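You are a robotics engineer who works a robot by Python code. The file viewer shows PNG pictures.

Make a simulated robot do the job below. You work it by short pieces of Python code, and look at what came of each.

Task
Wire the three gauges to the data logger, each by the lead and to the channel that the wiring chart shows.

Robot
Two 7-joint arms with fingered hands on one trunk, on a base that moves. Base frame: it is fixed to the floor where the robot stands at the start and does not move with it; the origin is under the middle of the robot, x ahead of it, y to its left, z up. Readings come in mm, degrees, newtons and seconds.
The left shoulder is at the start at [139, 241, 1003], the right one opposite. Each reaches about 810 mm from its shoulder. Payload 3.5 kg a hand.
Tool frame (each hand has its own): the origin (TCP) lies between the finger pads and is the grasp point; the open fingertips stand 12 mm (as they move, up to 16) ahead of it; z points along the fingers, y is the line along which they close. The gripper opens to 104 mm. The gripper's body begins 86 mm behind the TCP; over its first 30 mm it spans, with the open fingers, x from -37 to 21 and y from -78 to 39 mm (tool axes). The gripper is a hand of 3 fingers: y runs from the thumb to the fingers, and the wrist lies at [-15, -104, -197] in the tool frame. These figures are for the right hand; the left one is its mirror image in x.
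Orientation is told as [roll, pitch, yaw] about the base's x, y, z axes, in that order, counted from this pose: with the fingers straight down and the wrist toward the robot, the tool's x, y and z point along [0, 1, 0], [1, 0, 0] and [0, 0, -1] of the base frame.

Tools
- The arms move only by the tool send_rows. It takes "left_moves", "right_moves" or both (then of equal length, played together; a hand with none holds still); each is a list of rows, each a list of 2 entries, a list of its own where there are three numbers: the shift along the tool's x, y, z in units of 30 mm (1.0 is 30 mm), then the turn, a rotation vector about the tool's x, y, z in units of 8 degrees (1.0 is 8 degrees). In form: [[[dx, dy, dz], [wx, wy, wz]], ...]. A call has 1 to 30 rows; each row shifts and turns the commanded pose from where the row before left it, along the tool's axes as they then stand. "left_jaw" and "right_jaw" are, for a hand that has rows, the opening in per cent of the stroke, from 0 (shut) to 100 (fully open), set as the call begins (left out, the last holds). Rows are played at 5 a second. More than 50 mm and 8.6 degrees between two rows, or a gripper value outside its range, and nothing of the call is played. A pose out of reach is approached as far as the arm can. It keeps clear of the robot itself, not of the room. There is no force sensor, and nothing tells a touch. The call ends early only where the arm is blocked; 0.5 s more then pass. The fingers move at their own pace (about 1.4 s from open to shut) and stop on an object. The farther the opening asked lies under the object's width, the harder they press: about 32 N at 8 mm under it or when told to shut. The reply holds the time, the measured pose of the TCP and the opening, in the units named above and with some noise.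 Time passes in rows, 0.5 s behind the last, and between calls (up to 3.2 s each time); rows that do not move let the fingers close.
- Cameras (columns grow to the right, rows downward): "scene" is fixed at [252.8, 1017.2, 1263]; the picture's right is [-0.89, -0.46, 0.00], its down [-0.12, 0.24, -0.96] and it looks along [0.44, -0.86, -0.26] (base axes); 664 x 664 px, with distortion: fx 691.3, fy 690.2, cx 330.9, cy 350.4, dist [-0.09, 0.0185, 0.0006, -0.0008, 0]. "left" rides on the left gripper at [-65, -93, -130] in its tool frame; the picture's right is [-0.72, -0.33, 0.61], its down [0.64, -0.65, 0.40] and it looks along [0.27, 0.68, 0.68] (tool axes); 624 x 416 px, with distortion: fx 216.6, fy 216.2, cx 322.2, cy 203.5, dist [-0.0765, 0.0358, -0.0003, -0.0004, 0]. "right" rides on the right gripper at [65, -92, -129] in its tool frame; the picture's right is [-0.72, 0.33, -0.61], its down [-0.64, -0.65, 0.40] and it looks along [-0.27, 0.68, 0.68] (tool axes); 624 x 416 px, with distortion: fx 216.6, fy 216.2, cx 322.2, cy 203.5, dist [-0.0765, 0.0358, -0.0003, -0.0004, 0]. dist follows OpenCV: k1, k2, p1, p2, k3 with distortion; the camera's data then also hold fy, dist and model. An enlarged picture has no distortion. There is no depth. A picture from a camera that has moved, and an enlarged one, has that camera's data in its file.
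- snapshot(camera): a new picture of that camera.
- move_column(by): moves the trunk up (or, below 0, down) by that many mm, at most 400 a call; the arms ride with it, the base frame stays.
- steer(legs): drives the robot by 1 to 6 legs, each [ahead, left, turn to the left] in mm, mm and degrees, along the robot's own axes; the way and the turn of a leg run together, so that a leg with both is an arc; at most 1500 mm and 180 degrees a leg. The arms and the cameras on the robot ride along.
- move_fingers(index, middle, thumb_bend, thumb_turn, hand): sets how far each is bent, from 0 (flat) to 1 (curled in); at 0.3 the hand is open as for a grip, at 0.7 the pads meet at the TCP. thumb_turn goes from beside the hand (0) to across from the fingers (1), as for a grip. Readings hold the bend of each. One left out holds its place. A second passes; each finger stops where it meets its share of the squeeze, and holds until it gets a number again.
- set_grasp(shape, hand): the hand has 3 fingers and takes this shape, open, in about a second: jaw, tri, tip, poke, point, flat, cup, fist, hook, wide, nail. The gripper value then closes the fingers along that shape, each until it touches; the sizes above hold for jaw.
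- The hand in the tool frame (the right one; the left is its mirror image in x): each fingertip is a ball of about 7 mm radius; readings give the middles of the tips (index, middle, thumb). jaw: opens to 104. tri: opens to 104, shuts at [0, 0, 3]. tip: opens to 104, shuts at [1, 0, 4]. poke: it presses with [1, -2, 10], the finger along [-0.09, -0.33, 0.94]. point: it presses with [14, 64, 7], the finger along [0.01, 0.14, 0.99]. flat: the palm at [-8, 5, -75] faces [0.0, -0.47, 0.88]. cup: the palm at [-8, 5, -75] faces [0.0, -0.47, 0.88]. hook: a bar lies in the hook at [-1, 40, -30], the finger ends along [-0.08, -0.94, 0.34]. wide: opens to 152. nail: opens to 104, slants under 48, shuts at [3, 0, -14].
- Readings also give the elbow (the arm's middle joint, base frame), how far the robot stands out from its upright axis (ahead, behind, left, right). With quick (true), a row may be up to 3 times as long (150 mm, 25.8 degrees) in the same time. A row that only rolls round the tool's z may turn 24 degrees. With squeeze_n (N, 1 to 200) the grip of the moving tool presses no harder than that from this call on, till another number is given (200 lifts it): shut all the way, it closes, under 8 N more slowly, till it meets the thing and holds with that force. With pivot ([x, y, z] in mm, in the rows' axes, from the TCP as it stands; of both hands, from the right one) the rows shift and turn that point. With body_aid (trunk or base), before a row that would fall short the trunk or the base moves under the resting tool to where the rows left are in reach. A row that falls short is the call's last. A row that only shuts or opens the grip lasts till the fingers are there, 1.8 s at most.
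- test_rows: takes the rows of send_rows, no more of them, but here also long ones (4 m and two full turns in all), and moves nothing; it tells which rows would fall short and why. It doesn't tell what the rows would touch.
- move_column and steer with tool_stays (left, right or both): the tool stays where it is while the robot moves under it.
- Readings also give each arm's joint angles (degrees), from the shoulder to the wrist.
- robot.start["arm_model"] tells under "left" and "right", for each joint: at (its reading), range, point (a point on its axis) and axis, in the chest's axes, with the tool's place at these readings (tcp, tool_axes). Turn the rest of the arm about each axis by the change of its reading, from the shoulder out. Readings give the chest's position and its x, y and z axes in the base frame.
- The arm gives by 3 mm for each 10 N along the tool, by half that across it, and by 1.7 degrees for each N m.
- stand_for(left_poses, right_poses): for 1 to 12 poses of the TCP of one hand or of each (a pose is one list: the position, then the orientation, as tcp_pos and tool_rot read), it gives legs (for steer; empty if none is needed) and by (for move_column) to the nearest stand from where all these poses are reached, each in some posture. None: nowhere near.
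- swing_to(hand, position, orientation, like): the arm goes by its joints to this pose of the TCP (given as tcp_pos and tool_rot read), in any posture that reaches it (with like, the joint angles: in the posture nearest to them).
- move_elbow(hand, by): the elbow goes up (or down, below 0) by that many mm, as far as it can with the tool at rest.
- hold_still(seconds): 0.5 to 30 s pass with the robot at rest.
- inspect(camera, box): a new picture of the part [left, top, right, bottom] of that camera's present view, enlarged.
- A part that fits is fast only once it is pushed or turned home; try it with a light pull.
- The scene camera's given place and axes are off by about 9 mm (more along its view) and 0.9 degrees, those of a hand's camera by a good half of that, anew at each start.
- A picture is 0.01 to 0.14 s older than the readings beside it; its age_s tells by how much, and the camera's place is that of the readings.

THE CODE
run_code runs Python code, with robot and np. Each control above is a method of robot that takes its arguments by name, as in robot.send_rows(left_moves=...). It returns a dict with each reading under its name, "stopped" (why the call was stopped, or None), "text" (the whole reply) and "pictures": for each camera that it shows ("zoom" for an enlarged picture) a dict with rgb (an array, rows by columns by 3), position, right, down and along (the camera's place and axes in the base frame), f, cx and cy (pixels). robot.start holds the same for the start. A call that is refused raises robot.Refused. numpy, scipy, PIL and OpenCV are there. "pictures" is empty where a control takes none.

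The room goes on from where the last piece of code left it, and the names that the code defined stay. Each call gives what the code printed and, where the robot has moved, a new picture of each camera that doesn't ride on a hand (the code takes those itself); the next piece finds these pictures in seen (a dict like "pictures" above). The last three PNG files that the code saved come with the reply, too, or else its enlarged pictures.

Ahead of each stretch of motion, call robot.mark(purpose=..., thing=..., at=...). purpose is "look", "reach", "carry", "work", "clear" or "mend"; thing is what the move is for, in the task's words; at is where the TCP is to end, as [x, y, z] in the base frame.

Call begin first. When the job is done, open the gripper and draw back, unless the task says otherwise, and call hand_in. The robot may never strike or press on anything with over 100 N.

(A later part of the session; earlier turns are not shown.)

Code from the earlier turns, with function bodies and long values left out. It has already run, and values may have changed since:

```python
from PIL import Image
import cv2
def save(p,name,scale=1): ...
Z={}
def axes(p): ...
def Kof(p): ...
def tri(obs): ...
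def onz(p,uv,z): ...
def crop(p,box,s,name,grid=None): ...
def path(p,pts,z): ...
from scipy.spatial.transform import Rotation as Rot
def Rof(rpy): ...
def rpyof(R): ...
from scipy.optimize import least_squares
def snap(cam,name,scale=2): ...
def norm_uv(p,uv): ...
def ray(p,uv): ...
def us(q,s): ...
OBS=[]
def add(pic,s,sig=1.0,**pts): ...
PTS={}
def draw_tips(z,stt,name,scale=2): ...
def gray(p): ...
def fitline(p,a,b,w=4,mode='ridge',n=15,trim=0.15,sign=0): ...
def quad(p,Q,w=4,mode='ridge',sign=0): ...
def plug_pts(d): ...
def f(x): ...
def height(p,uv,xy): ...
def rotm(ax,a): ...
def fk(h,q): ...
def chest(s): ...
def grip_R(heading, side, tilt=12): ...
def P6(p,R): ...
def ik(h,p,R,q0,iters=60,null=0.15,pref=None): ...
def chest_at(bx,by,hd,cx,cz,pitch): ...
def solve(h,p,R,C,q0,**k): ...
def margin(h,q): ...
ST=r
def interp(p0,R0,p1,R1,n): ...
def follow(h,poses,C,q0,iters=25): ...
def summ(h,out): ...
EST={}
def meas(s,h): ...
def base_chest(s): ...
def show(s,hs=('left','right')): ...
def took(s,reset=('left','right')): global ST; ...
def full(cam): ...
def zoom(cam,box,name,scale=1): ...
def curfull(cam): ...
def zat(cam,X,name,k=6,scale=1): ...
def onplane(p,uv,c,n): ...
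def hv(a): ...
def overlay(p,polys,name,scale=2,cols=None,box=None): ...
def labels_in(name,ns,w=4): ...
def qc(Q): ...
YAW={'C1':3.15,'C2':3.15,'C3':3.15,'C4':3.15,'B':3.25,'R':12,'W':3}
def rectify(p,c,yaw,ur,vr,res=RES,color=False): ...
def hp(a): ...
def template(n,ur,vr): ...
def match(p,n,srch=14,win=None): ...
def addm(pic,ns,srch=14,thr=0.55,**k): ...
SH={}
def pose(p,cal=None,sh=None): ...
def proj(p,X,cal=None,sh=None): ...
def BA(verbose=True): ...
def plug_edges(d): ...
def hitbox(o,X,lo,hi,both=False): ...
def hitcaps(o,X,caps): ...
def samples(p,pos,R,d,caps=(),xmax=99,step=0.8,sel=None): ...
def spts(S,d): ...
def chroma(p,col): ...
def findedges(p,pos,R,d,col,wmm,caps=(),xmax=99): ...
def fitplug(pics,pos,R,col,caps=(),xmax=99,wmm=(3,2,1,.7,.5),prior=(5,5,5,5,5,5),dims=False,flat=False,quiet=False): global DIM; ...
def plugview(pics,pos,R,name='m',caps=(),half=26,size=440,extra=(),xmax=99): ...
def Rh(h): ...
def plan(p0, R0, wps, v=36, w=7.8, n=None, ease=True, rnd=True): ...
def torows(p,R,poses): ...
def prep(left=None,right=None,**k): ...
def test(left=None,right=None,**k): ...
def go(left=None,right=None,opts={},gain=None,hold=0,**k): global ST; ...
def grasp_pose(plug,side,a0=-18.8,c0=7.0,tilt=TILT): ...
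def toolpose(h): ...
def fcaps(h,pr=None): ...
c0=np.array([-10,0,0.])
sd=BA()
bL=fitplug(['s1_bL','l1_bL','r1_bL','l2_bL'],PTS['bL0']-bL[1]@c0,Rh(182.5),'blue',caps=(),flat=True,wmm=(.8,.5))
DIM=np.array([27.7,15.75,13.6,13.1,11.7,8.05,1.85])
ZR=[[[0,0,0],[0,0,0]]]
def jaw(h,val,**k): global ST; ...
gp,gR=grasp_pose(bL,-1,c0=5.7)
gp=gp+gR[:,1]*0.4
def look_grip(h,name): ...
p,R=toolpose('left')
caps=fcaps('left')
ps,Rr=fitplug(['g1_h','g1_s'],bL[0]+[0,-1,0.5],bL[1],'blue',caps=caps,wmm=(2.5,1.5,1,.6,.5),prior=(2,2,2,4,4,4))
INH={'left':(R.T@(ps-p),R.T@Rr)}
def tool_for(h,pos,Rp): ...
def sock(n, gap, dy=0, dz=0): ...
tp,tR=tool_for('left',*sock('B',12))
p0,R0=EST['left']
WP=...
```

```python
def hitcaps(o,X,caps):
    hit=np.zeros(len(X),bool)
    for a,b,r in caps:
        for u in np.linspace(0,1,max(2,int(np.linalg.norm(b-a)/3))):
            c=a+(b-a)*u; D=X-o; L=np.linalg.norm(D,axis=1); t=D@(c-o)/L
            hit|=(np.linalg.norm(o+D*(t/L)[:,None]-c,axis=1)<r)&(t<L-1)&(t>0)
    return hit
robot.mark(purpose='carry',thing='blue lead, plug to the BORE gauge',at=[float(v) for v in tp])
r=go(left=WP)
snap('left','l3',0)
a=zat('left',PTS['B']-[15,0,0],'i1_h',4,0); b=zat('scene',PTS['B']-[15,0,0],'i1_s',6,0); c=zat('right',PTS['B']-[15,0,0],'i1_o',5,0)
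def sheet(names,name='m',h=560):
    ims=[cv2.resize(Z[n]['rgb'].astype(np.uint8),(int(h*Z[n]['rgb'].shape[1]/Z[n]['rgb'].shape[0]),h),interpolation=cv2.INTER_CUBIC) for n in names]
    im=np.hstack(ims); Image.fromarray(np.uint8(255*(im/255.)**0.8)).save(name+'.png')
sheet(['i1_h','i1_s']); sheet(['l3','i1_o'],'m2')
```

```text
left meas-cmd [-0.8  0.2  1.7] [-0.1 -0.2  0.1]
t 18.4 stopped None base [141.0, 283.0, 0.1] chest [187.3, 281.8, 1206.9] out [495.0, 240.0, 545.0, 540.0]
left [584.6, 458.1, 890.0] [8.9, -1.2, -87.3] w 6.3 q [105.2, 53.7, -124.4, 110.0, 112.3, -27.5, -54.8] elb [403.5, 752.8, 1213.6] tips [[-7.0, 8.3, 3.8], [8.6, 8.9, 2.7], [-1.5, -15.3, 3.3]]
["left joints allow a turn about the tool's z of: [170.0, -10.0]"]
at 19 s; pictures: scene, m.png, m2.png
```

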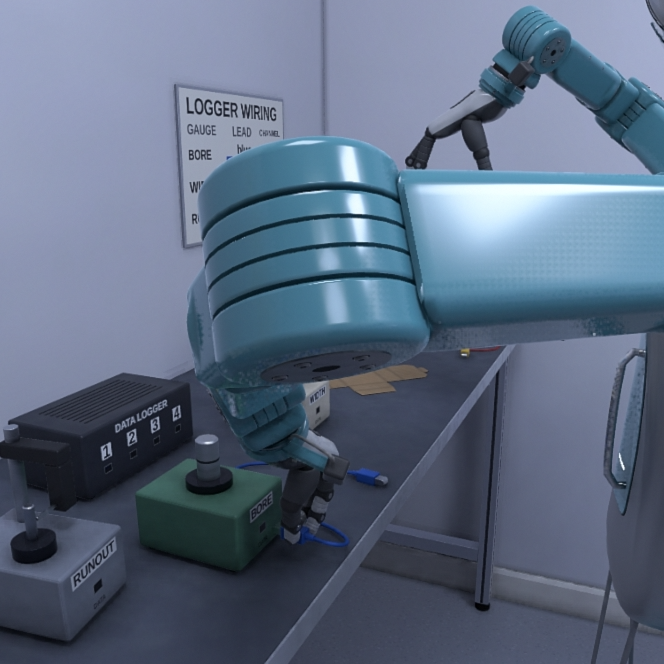

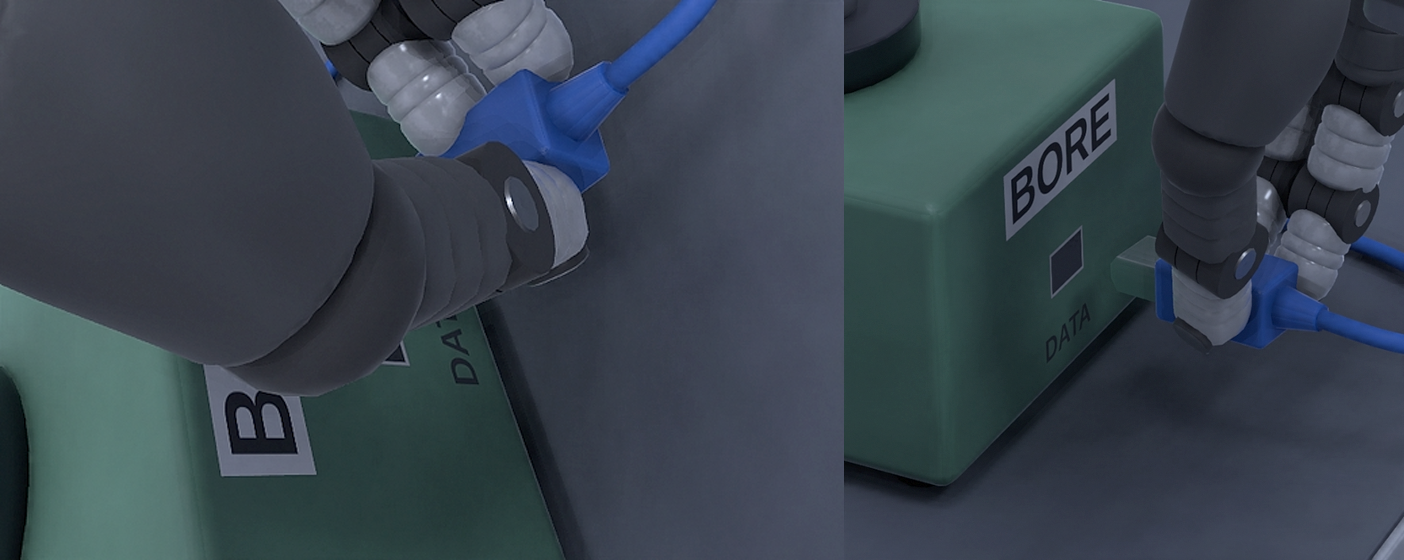

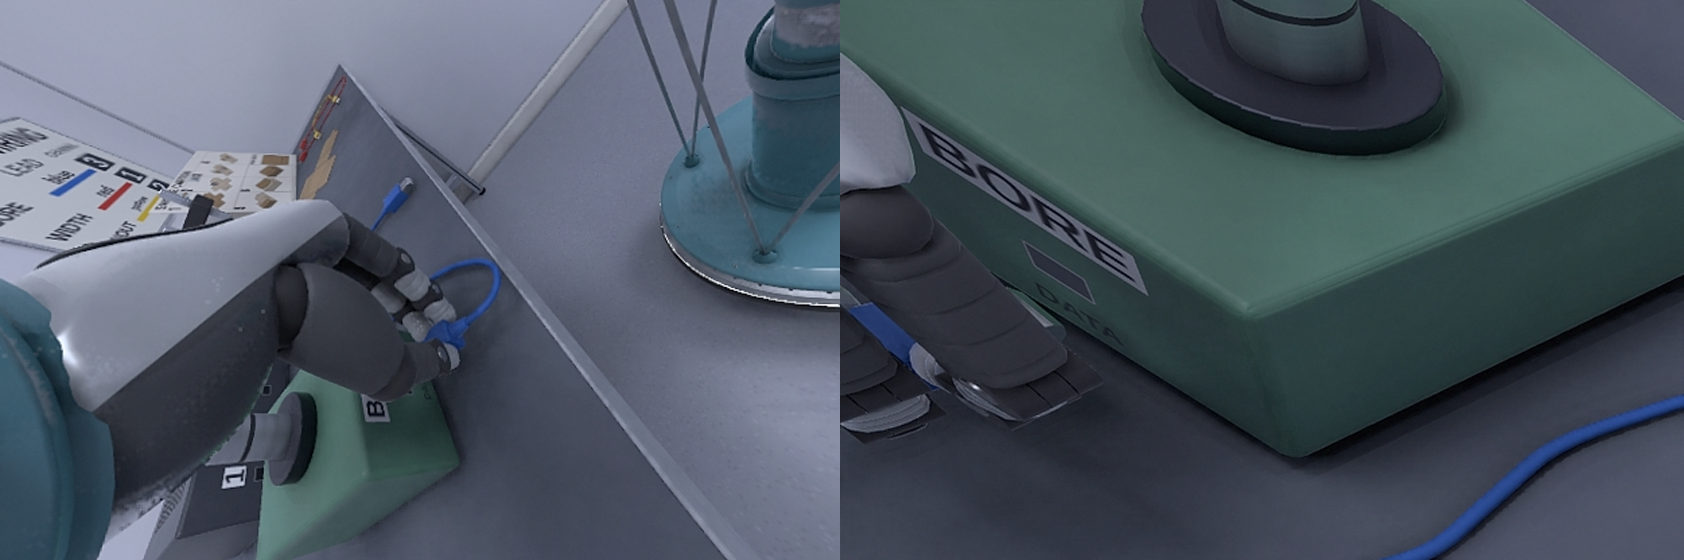

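```python
def register(pic,items,srch=5,thr=0.7,quiet=False):
    p=Z[pic]; ob=[]
    for n,win in items:
        uv,sc,d=match(p,n,srch,win)
        if not quiet: print(' reg',pic,n,win,round(float(sc),2),None if d is None else [float(x) for x in d])
        if sc>thr:
            ur,vr=win; c=PTS[n]+np.mean(ur)*hv(YAW[n]-90)+[0,0,np.mean(vr)]
            ob.append((c,proj(p,c+d[0]*hv(YAW[n]-90)+[0,0,d[1]])[0]))
    if not ob: return False
    k=p['shot']
    def f(x):
        return np.r_[((proj(p,[o[0] for o in ob],None,{k:x})-np.array([o[1] for o in ob]))/0.5).ravel(),x/[.7,.7,.7,.06,.06,.06]]
    SH[k]=least_squares(f,np.zeros(6),loss='soft_l1').x
    if not quiet: print(' shot',np.round(SH[k],2).tolist())
    return True
def rel(n,ps,Rr):
    Rs=Rh(YAW[n]); tip=Rs.T@(ps+Rr@[DIM[3],0,0]-PTS[n]); e=Rot.from_matrix(Rs.T@Rr).as_euler('xyz',degrees=True)
    print('tip rel. socket (in,left,up)',np.round(tip,2).tolist(),'roll,pitch(down+),yaw',np.round(e,2).tolist()); return tip,e
def rim(n): return [PTS[n]+a*6.9*hv(YAW[n]+90)+[0,0,b*4.95] for a,b in((1,1),(-1,1),(-1,-1),(1,-1))]
register('i1_h',[('B',((-28,-14),(14,34))),('B',((-13,-3),(-23,-11)))])
register('i1_s',[('B',((-30,30),(10,34))),('B',((-12,12),(-22,8)))])
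p,R=toolpose('left'); caps=fcaps('left'); t,Q=INH['left']
ps,Rr=fitplug(['i1_h','i1_s'],p+R@t,R@Q,'blue',caps=caps,wmm=(2.5,1.5,1,.6,.5),prior=(2,2,2,8,8,8))
rel('B',ps,Rr); print(R.T@(ps-p))
plugview(['i1_h','i1_s'],ps,Rr,'m',caps,size=660,half=32,extra=[rim('B')]);
```

```text
reg i1_h B ((-28, -14), (14, 34)) 0.99 [-0.81, -0.67]
 reg i1_h B ((-13, -3), (-23, -11)) 0.97 [-0.39, -1.21]
 shot [-0.89, -0.17, 1.13, -0.01, -0.01, 0.02]
 reg i1_s B ((-30, 30), (10, 34)) 0.99 [-0.02, 0.03]
 reg i1_s B ((-12, 12), (-22, 8)) 0.97 [-0.01, 0.04]
 shot [0.01, 0.0, -0.01, -0.0, 0.0, 0.0]
plug [605.98, 456.33, 880.46] roll,pitch,head [0.7, 2.01, -4.86] n [19, 86] med 0.056 sd [0.19, 0.34, 0.23, 0.71, 0.27, 0.4]
tip rel. socket (in,left,up) [-10.61, -7.58, -1.3] roll,pitch(down+),yaw [0.7, 2.01, -8.15]
[19.2  2.4 12.2]
at 19 s; pictures: m.png
```

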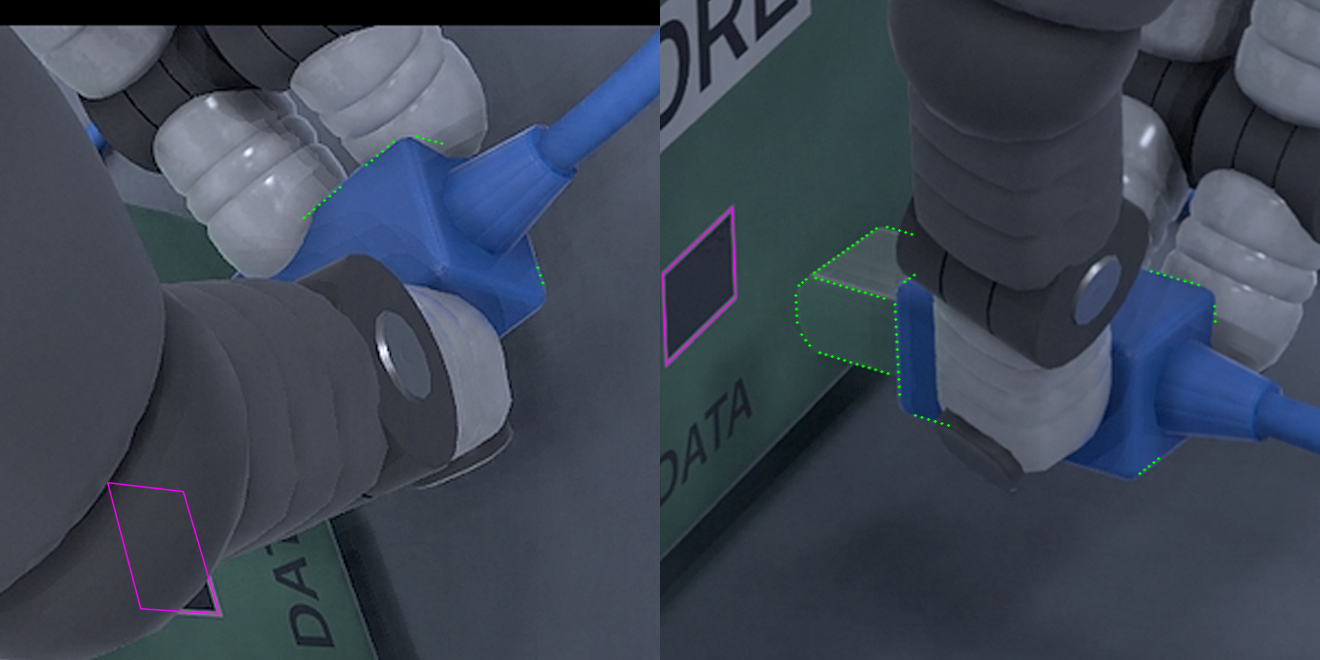

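```python
def shifted(h,cur,des):
    dR=des[1]@cur[1].T; p,R=EST[h]; return des[0]+dR@(p-cur[0]),dR@R
def measure(h,n,col,tag,guess=None,hw=None,sw=None,xmax=99,other=False,view=True,prior=(2,2,2,5,5,5),wmm=(2,1.2,.8,.5)):
    oh='left' if h=='right' else 'right'
    p,R=toolpose(h); caps=fcaps(h); X=PTS[n]-12*hv(YAW[n])
    pics=[tag+'_h',tag+'_s']; zat(h,X,pics[0],4,0); zat('scene',X,pics[1],6,0)
    sgn=-1 if h=='left' else 1
    if hw is None: hw=[(n,(tuple(sorted((sgn*14,sgn*28))),(14,34))),(n,(tuple(sorted((sgn*4,sgn*13))),(-23,-11)))]
    if sw is None: sw=[(n,((-30,0),(12,34))),(n,((-14,0),(-22,-10)))]
    register(pics[0],hw); register(pics[1],sw)
    if other:
        pics.append(tag+'_o'); zat(oh,X,pics[2],6,0); register(pics[2],other)
    if guess is None: t,Q=INH[h]; guess=(p+R@t,R@Q)
    ps,Rr=fitplug(pics,*guess,col,caps=caps,wmm=wmm,prior=prior,xmax=xmax)
    INH[h]=(R.T@(ps-p),R.T@Rr); print('in hand',INH[h][0],Rot.from_matrix(INH[h][1]).as_euler('xyz',degrees=True)); rel(n,ps,Rr)
    if view: plugview(pics,ps,Rr,'m',caps,size=660 if len(pics)==2 else 520,half=32,extra=[rim(n)],xmax=xmax)
    return ps,Rr
INH['left']=(R.T@(ps-p),R.T@Rr)
des=sock('B',3.5)
go(left=[shifted('left',(ps,Rr),des)],v=6,w=4)
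cur=measure('left','B','blue','i2',guess=des)
```

```text
left meas-cmd [-0.9 -0.4 -0.2] [ 0.1 -0.1 -0. ]
t 19.9 stopped None base [141.0, 283.0, 0.1] chest [186.4, 283.1, 1210.2] out [495.0, 240.0, 552.0, 540.0]
left [590.3, 460.8, 889.2] [10.8, -2.1, -79.1] w 6.4 q [103.0, 56.2, -123.0, 113.1, 94.6, -23.4, -35.0] elb [394.2, 761.8, 1210.0] tips [[-6.2, 10.8, 4.1], [11.4, 9.5, 2.8], [0.0, -14.3, 2.0]]
["left joints allow a turn about the tool's z of: [180.0, 0.0]"]
 reg i2_h B ((-28, -14), (14, 34)) 0.42 [-1.22, 0.26]
 reg i2_h B ((-13, -4), (-23, -11)) 0.41 [-0.65, -0.08]
 reg i2_s B ((-30, 0), (12, 34)) 0.99 [0.05, -0.03]
 reg i2_s B ((-14, 0), (-22, -10)) 0.92 [0.02, -0.07]
 shot [-0.02, 0.03, 0.04, 0.0, -0.0, -0.0]
plug [610.33, 468.64, 883.77] roll,pitch,head [-0.45, -2.56, 13.3] n [25, 126] med 0.045 sd [0.18, 0.32, 0.23, 0.53, 0.32, 0.47]
in hand [18.8 -3.6  9. ] [-177.9   -8.1   -2.3]
tip rel. socket (in,left,up) [-5.63, 8.59, 3.05] roll,pitch(down+),yaw [-0.45, -2.56, 10.01]
at 20 s; pictures: scene, m.png
```

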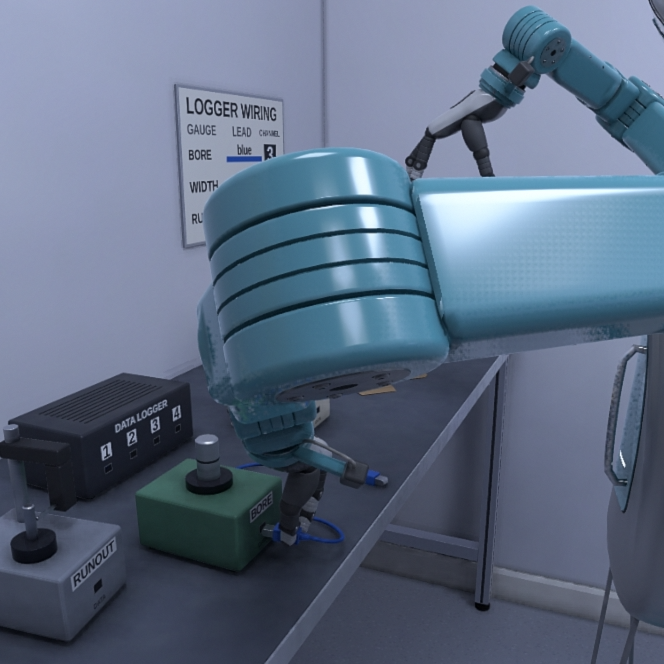

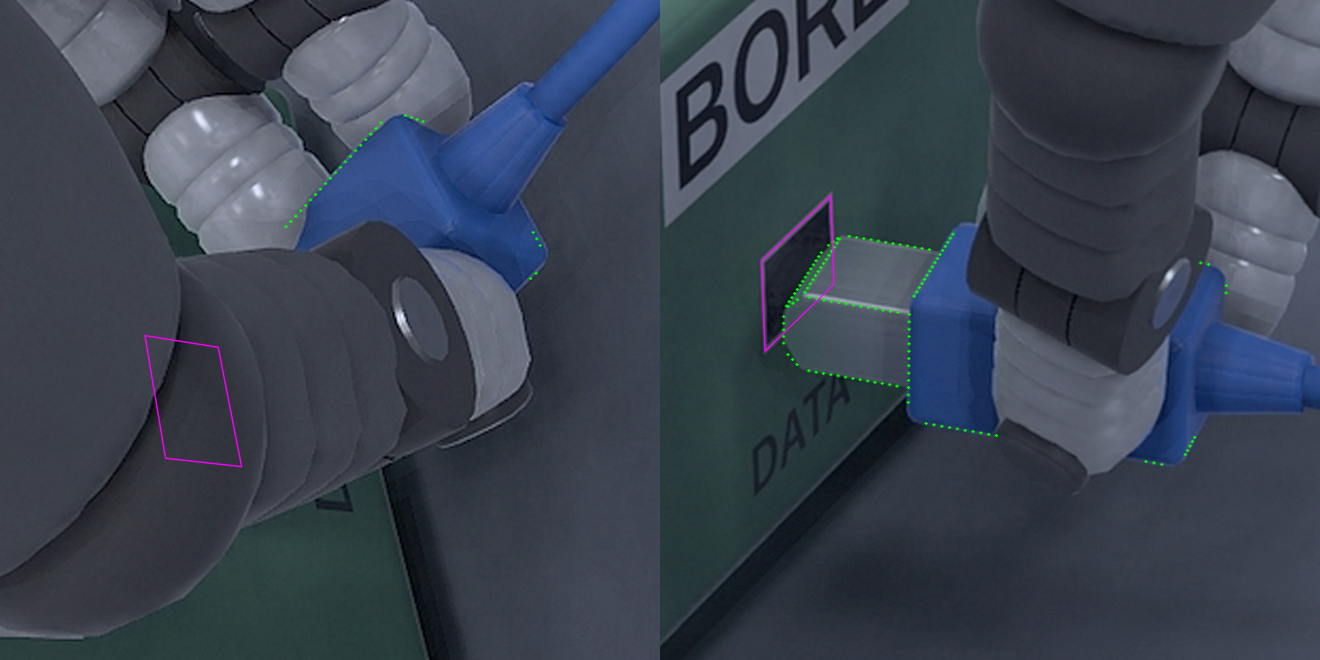

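```python
names=[]
for i in range(3):
    ST=robot.hold_still(seconds=0.5); print(ST['time'],ST['left_gripper_width'],ST['left_bend'],ST['left_fingertips'],ST['left_tcp_pos'])
    zoom('left',[280,200,384,290],'w%d'%i,0); names.append('w%d'%i)
sheet(names,h=360)
```

```text
20.4 6.4 [0.67, 0.7, 0.64, 1.0] [[-6.2, 10.8, 4.1], [11.4, 9.5, 2.8], [0.0, -14.3, 2.0]] [590.4, 460.6, 889.3]
20.9 6.4 [0.67, 0.7, 0.64, 1.0] [[-6.2, 10.8, 4.1], [11.4, 9.5, 2.8], [0.0, -14.3, 2.0]] [590.4, 460.5, 889.3]
21.4 6.4 [0.67, 0.7, 0.64, 1.0] [[-6.2, 10.8, 4.1], [11.4, 9.5, 2.8], [0.0, -14.3, 2.0]] [590.4, 460.5, 889.3]
at 21 s; pictures: scene, m.png
```

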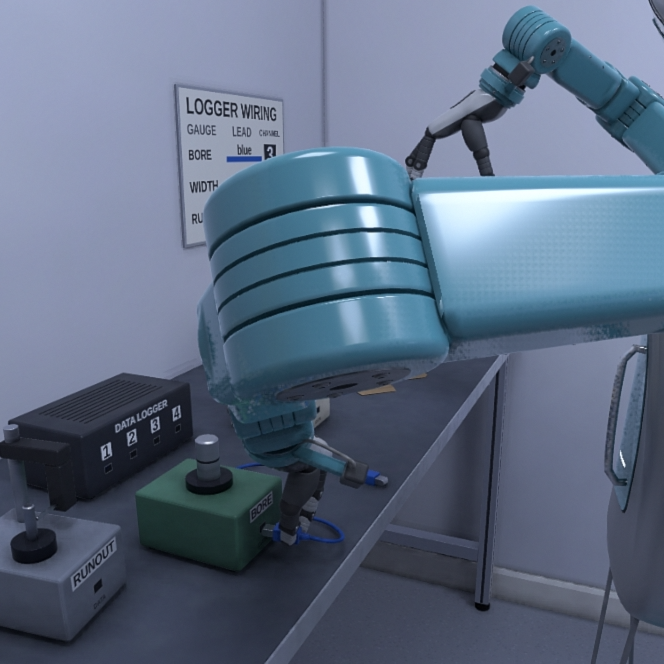

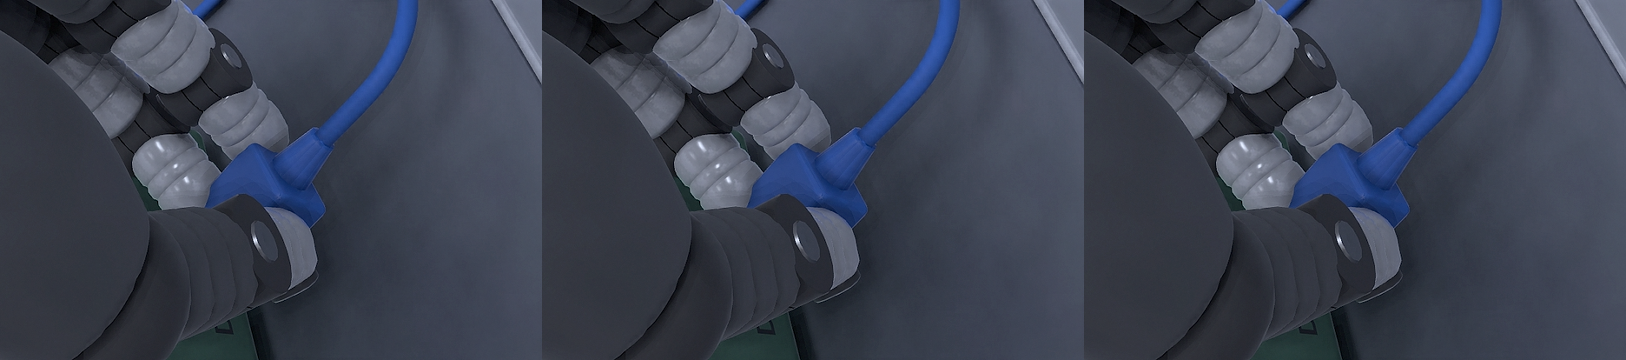

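```python
des=sock('B',4)
go(left=[shifted('left',cur,des)],v=5,w=3.5)
cur=measure('left','B','blue','i3',guess=des)
```

```text
left meas-cmd [ 1.9  0.1 -0.8] [-0.1  0.1  0.2]
t 22.9 stopped None base [141.0, 283.0, 0.1] chest [186.3, 282.8, 1210.2] out [495.0, 240.0, 544.0, 540.0]
left [594.2, 458.5, 887.0] [8.4, -1.9, -89.3] w 6.1 q [96.9, 54.5, -114.5, 105.9, 113.3, -33.5, -59.9] elb [402.4, 752.9, 1196.2] tips [[-6.2, 10.8, 4.1], [14.7, 6.2, 1.0], [-3.5, -14.5, 3.8]]
["left joints allow a turn about the tool's z of: [160.0, -10.0]"]
 reg i3_h B ((-28, -14), (14, 34)) 0.93 [-1.01, -0.37]
 reg i3_h B ((-13, -4), (-23, -11)) 0.89 [-0.78, -0.65]
 shot [-0.63, -0.5, 0.85, -0.0, -0.01, 0.02]
 reg i3_s B ((-30, 0), (12, 34)) 0.99 [0.05, -0.03]
 reg i3_s B ((-14, 0), (-22, -10)) 0.95 [0.04, -0.05]
 shot [-0.02, 0.01, 0.02, 0.0, -0.0, -0.0]
plug [611.35, 463.86, 880.41] roll,pitch,head [-3.26, -1.51, 13.93] n [26, 115] med 0.037 sd [0.17, 0.32, 0.22, 0.57, 0.36, 0.51]
in hand [16.7 -5.6  9.3] [-179.5   -6.2  -13.2]
tip rel. socket (in,left,up) [-4.91, 3.9, -0.55] roll,pitch(down+),yaw [-3.26, -1.51, 10.64]
at 23 s; pictures: scene, m.png
```

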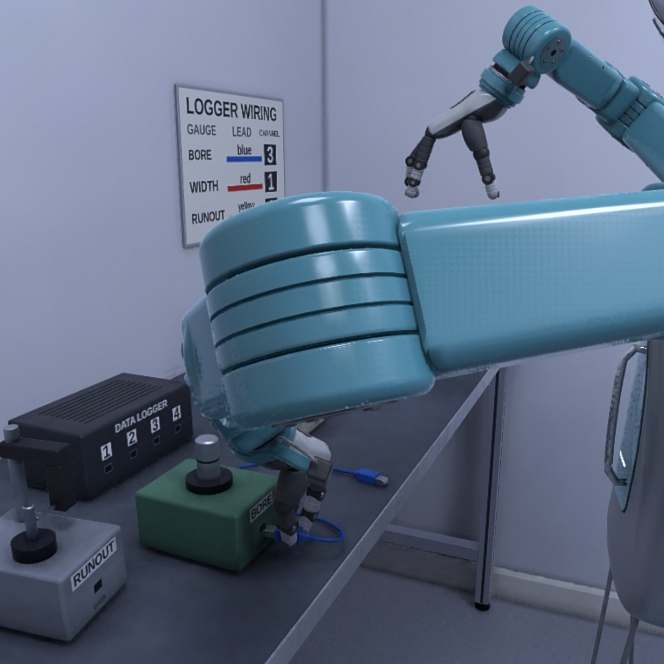

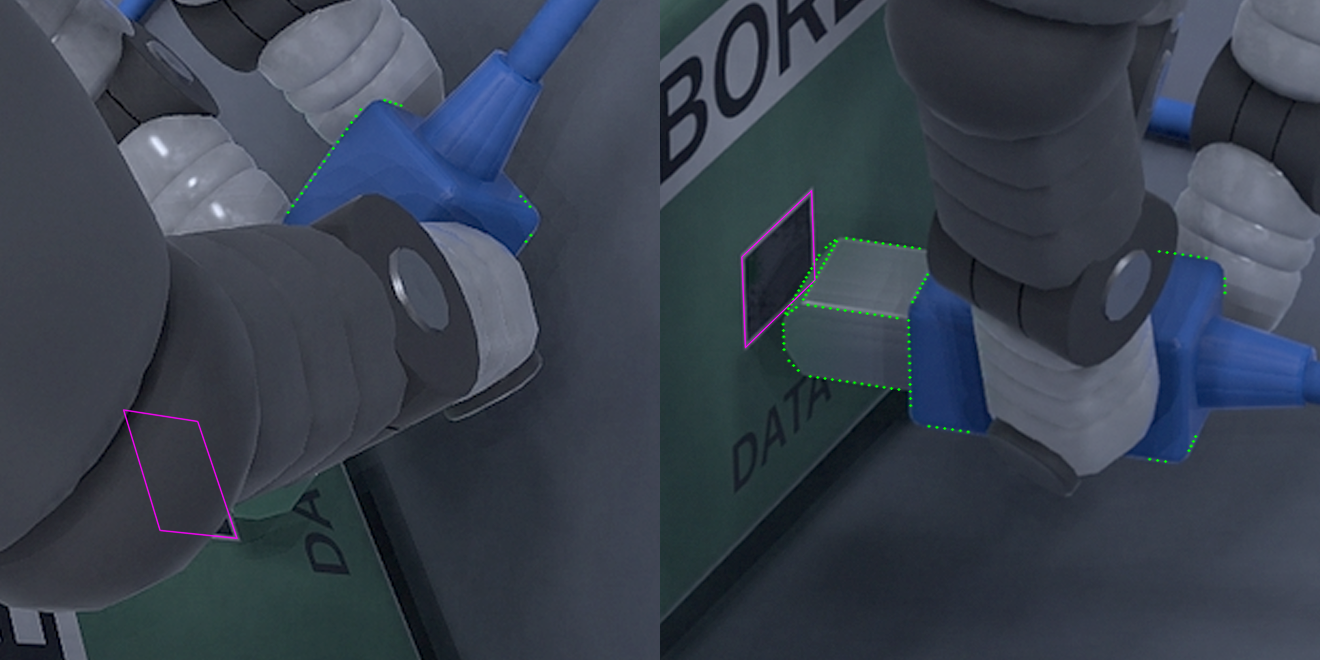

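```python
print(ST['left_bend'])
ps,Rr=cur; p,R=toolpose('left')
print([(np.round(Rr.T@(p+R@np.array(t)-ps),1)).tolist() for t in ST['left_fingertips']])
zoom('left',[270,190,374,290],'w0',0); zat('scene',p+[0,0,20],'w1',6,0); zat('right',p,'w2',5,0)
sheet(['w0','w1']); sheet(['w2'],'m2')
```

```text
[0.67, 0.71, 0.64, 1.0]
[[-26.4, -10.7, 2.4], [-5.5, -10.9, 7.8], [-18.1, 13.3, 3.4]]
at 23 s; pictures: m.png, m2.png
```

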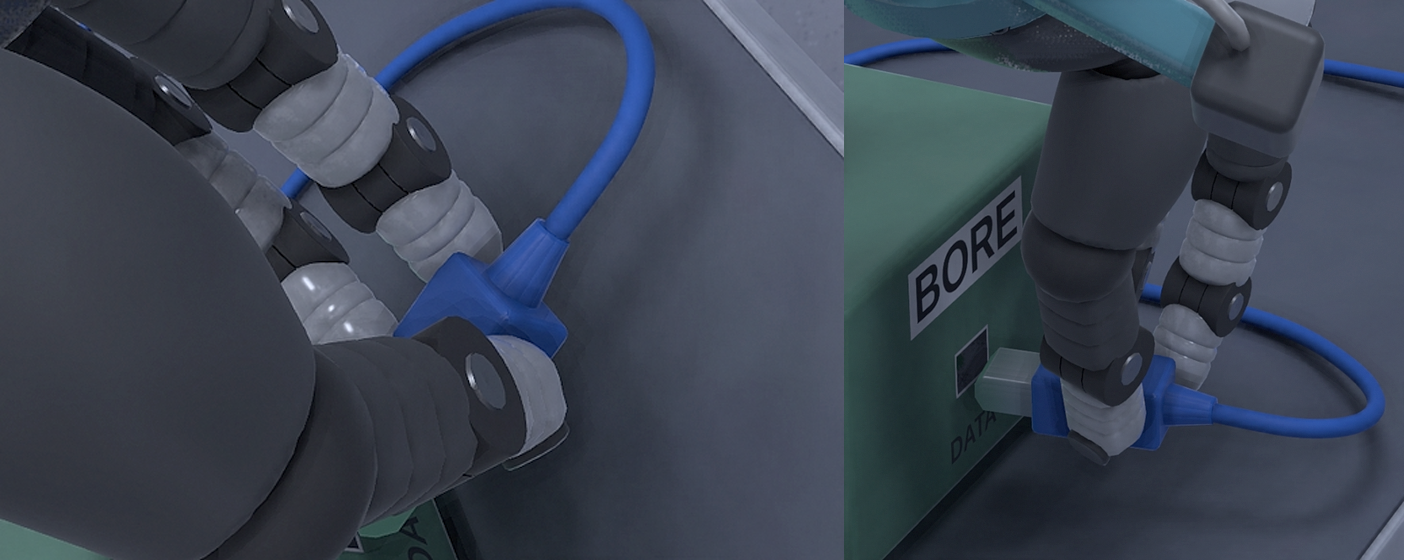

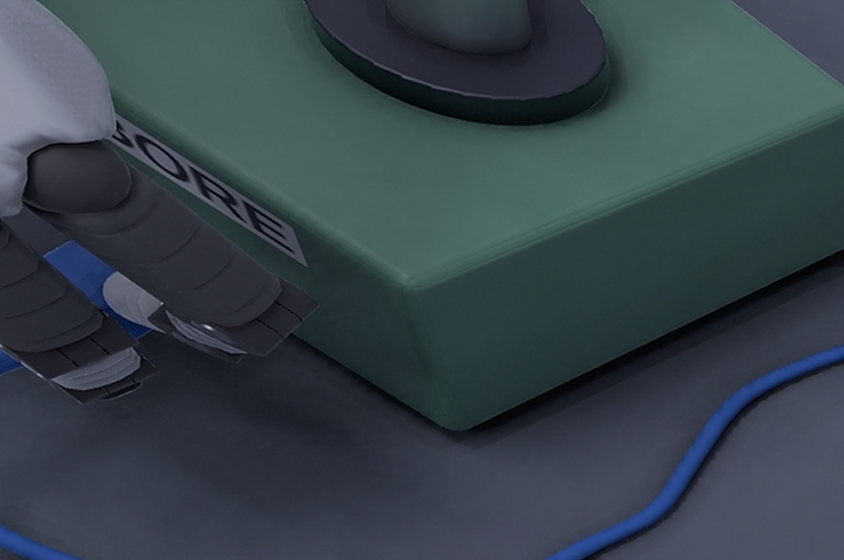

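```python
robot.mark(purpose='mend',thing='blue lead, grip on the plug',at=[float(v) for v in EST['left'][0]])
ST=robot.move_fingers(middle=0.52,hand='left'); show(ST,('left',)); print(ST['left_bend'])
zoom('left',[270,190,374,290],'w0',0); zat('scene',p+[0,0,10],'w1',6,0)
sheet(['w0','w1'],'m2')
```

```text
t 23.8 stopped None base [141.0, 283.0, 0.1] chest [186.4, 282.8, 1210.2] out [495.0, 240.0, 544.0, 540.0]
left [594.4, 458.4, 887.1] [8.4, -1.9, -89.2] w 9.3 q [96.9, 54.5, -114.5, 105.9, 113.3, -33.5, -59.9] elb [400.2, 752.1, 1195.8] tips [[-5.0, 12.6, 4.7], [19.6, 30.4, -2.4], [8.6, -6.9, 0.5]]
[0.64, 0.54, 0.66, 1.0]
at 24 s; pictures: scene, m2.png
```

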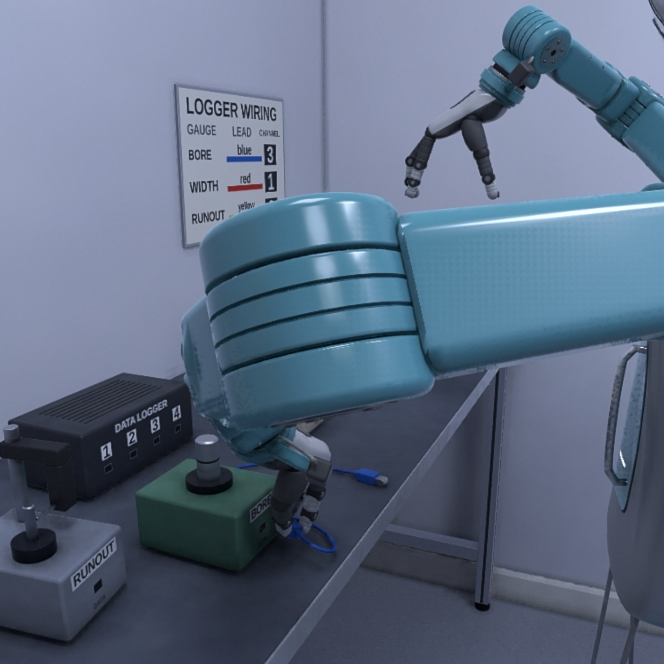

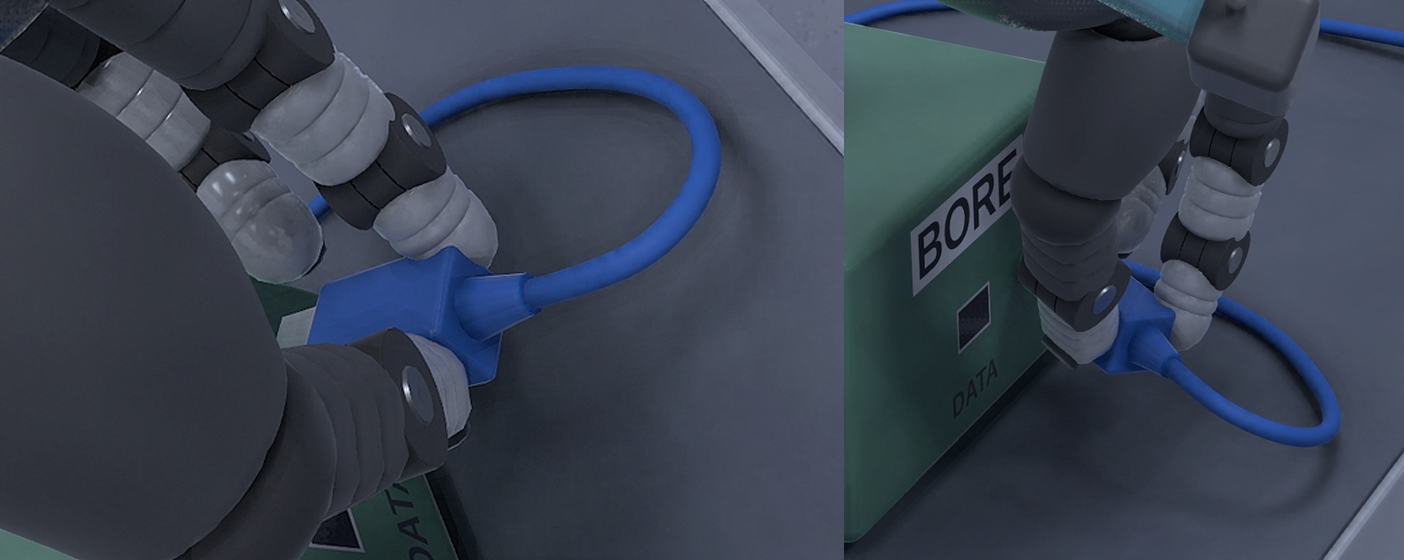

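```python
p,R=toolpose('left'); caps=fcaps('left')
def coarse(pics,col,pos,Rs,caps=(),rng=8):
    # score model poses by how well the body's projection covers the lead's colour
    rs=np.random.RandomState(0); L,W,H=DIM[:3]
    G=np.array([[a,b,c] for a in np.linspace(-L+1.5,-1.5,7) for b in(-W/2+1.2,0,W/2-1.2) for c in(-H/2+1.2,H/2-1.2)])
    best=[]
    for R_ in Rs:
        try: ps,Rr=fitplug(pics,pos-R_@[-14,0,0],R_,col,caps=caps,wmm=(3,2,1.2,.7),prior=(3,3,3,8,8,8),quiet=True)
        except Exception as e: continue
        n=0
        for pic in pics:
            fe=findedges(Z[pic],ps,Rr,DIM,col,0.6,caps)
            if fe:
                X,_=spts([e[0] for e in fe],DIM); uv=proj(Z[pic],ps+X@Rr.T)
                n+=(np.abs(((uv-np.array([e[1] for e in fe]))*np.array([e[2] for e in fe])).sum(1)/np.array([e[3] for e in fe]))<0.2).sum()
        best.append((n,ps,Rr))
    best.sort(key=lambda b:-b[0]); print([b[0] for b in best]); return best[0][1:]
ob=[('w0',560/414,dict(Btr=(449,244),Btl=(440,325),Bbl=(495,382),Bbr=(503,296),Ftr=(320,285))),('w1',560/664,dict(Btr=(1175-844,312),Btl=(1127-844,335),Bbl=(1130-844,374)))]
def f(x):
    P=plug_pts(DIM); R_=Rot.from_euler('xyz',x[3:6],degrees=True).as_matrix(); r=[]
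    for pic,s,D in ob:
        for n,q in D.items(): r+=list(proj(Z[pic],x[:3]+R_@P[n])[0]-us(q,s))
    return np.array(r)
s=least_squares(f,[610,450,882,0,0,-30],loss='soft_l1'); print(s.x,np.round(s.fun))
cur=fitplug(['w0','w1'],s.x[:3],Rot.from_euler('xyz',s.x[3:6],degrees=True).as_matrix(),'blue',caps=caps,wmm=(1.5,1,.6),prior=(2,2,2,5,5,5))
plugview(['w0','w1'],*cur,'m',caps,size=600);
```

```text
[616.7 448.  885.1  20.2  -9.4 -18.9] [  1.  -4.  -2.   2.  -0.  -0.   0.  -2. -10.   8.   3.   6.   0. -16. -29.   6.]
plug [613.87, 447.4, 884.21] roll,pitch,head [16.09, -1.57, -26.19] n [60, 34] med 0.063 sd [0.25, 0.29, 0.26, 1.03, 0.41, 0.36]
at 24 s; pictures: m.png
```

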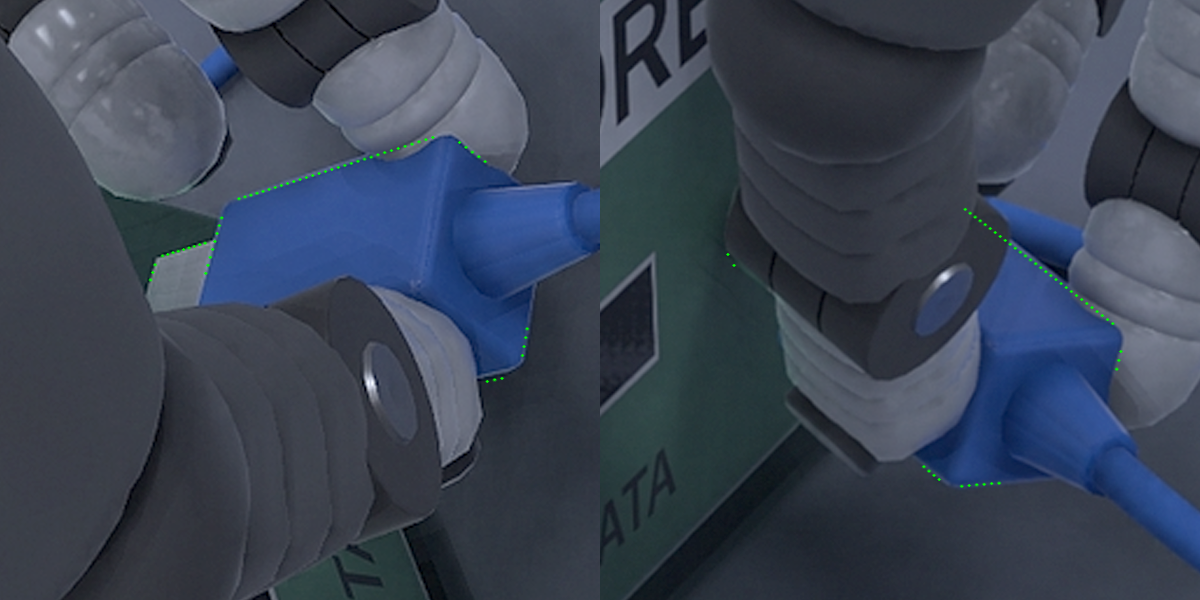

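```python
p,R=toolpose('left'); EST['left']=(p,EST['left'][1])
tp=np.array([p[0]-13,p[1],864.0])
robot.mark(purpose='mend',thing='blue lead, lay the plug down to grip it anew',at=[float(v) for v in tp])
go(left=[(tp+[0,0,12],EST['left'][1]),(tp,EST['left'][1])],v=8)
jaw('left',42)
look_grip('left','g2')
```

```text
left meas-cmd [-0.7  0.2 -0.4] [-0.1  0.2  0.1]
t 25.3 stopped None base [141.0, 283.0, 0.1] chest [186.4, 282.8, 1210.2] out [495.0, 240.0, 546.0, 540.0]
left [580.0, 458.5, 863.6] [8.5, -1.9, -89.2] w 8.9 q [94.1, 55.0, -115.6, 107.0, 110.3, -30.3, -59.4] elb [397.0, 753.3, 1182.2] tips [[-5.0, 12.6, 4.7], [21.0, 35.3, -2.0], [6.6, -7.0, 0.0]]
["left joints allow a turn about the tool's z of: [170.0, -10.0]"]
t 27.1 stopped None base [141.0, 283.0, 0.1] chest [186.4, 282.8, 1210.2] out [495.0, 240.0, 546.0, 540.0]
left [579.7, 458.5, 863.4] [8.4, -1.9, -89.2] w 52.5 q [94.1, 55.0, -115.7, 107.0, 110.3, -30.3, -59.4] elb [397.9, 755.4, 1182.4] tips [[-6.5, 29.3, 4.4], [12.0, 42.2, 4.1], [1.2, -31.3, 2.7]]
["left joints allow a turn about the tool's z of: [170.0, -10.0]"]
at 28 s; pictures: scene, m.png
```

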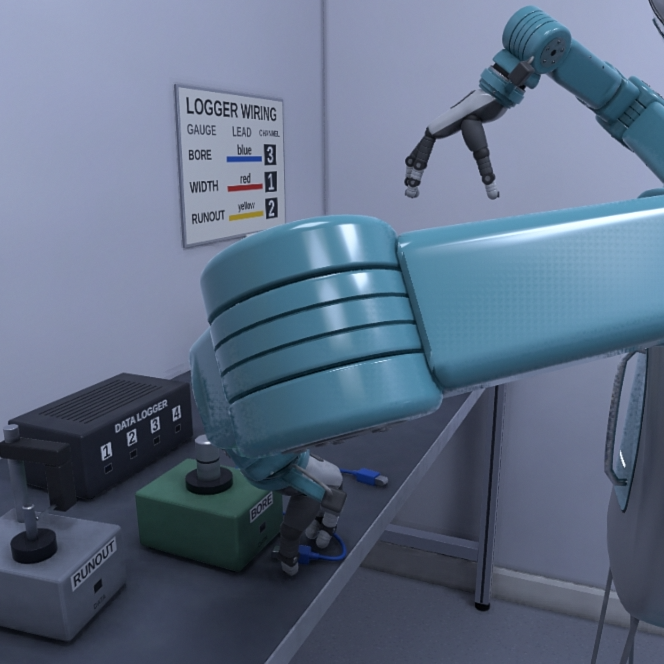

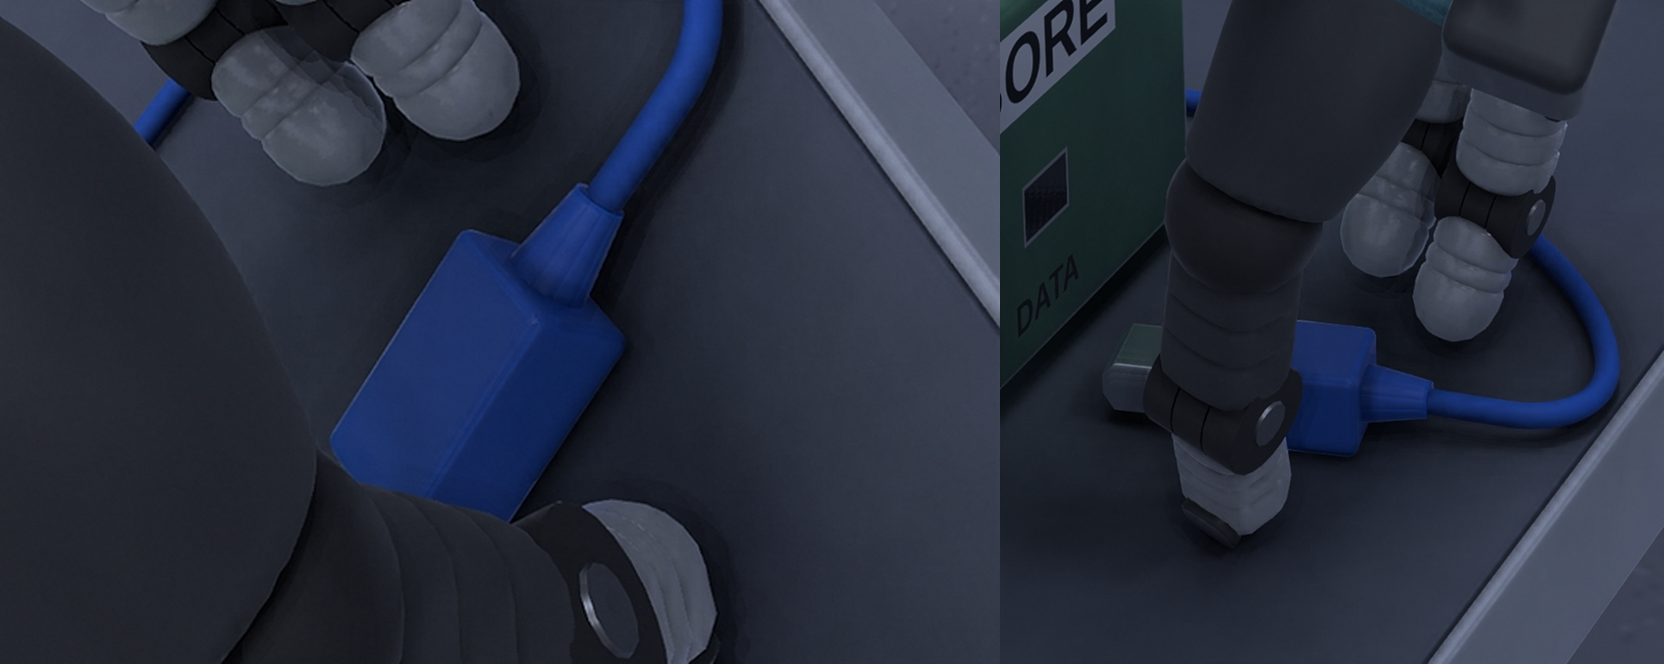

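```python
ST2=robot.test_rows(left_moves=ZR); print(ST2['text'])
look_grip('left','g2'); 
p,R=toolpose('left'); caps=fcaps('left')
c=onz(Z['g2_h'],us((440,375),1000/624),864); print(c)
for roll in (0,90):
    Rs=[Rh(h)@rotm([1,0,0],np.radians(roll)) for h in (5,12,19,26)]
    o=coarse(['g2_h','g2_s'],'blue',np.r_[c[:2],857],Rs,caps); print(o[0],Rot.from_matrix(o[1]).as_euler('xyz',degrees=True))
    plugview(['g2_h','g2_s'],*o,'m%d'%roll,caps,size=520)
```

```text
every row is in reach
left fingertips at the last pose, as now bent (base frame): [[574.0, 429.0, 860.0], [591.0, 422.0, 863.0], [579.0, 488.0, 860.0]]
[586.6 460.8 864. ]
[np.int64(109), np.int64(109), np.int64(107), np.int64(107)]
[601.7 464.1 857.7] [ 1.7  1.5 14.2]
[np.int64(101), np.int64(100), np.int64(98), np.int64(98)]
[601.4 464.4 858.1] [101.5   0.6  15.1]
at 28 s; pictures: scene, m.png, m0.png, m90.png
```

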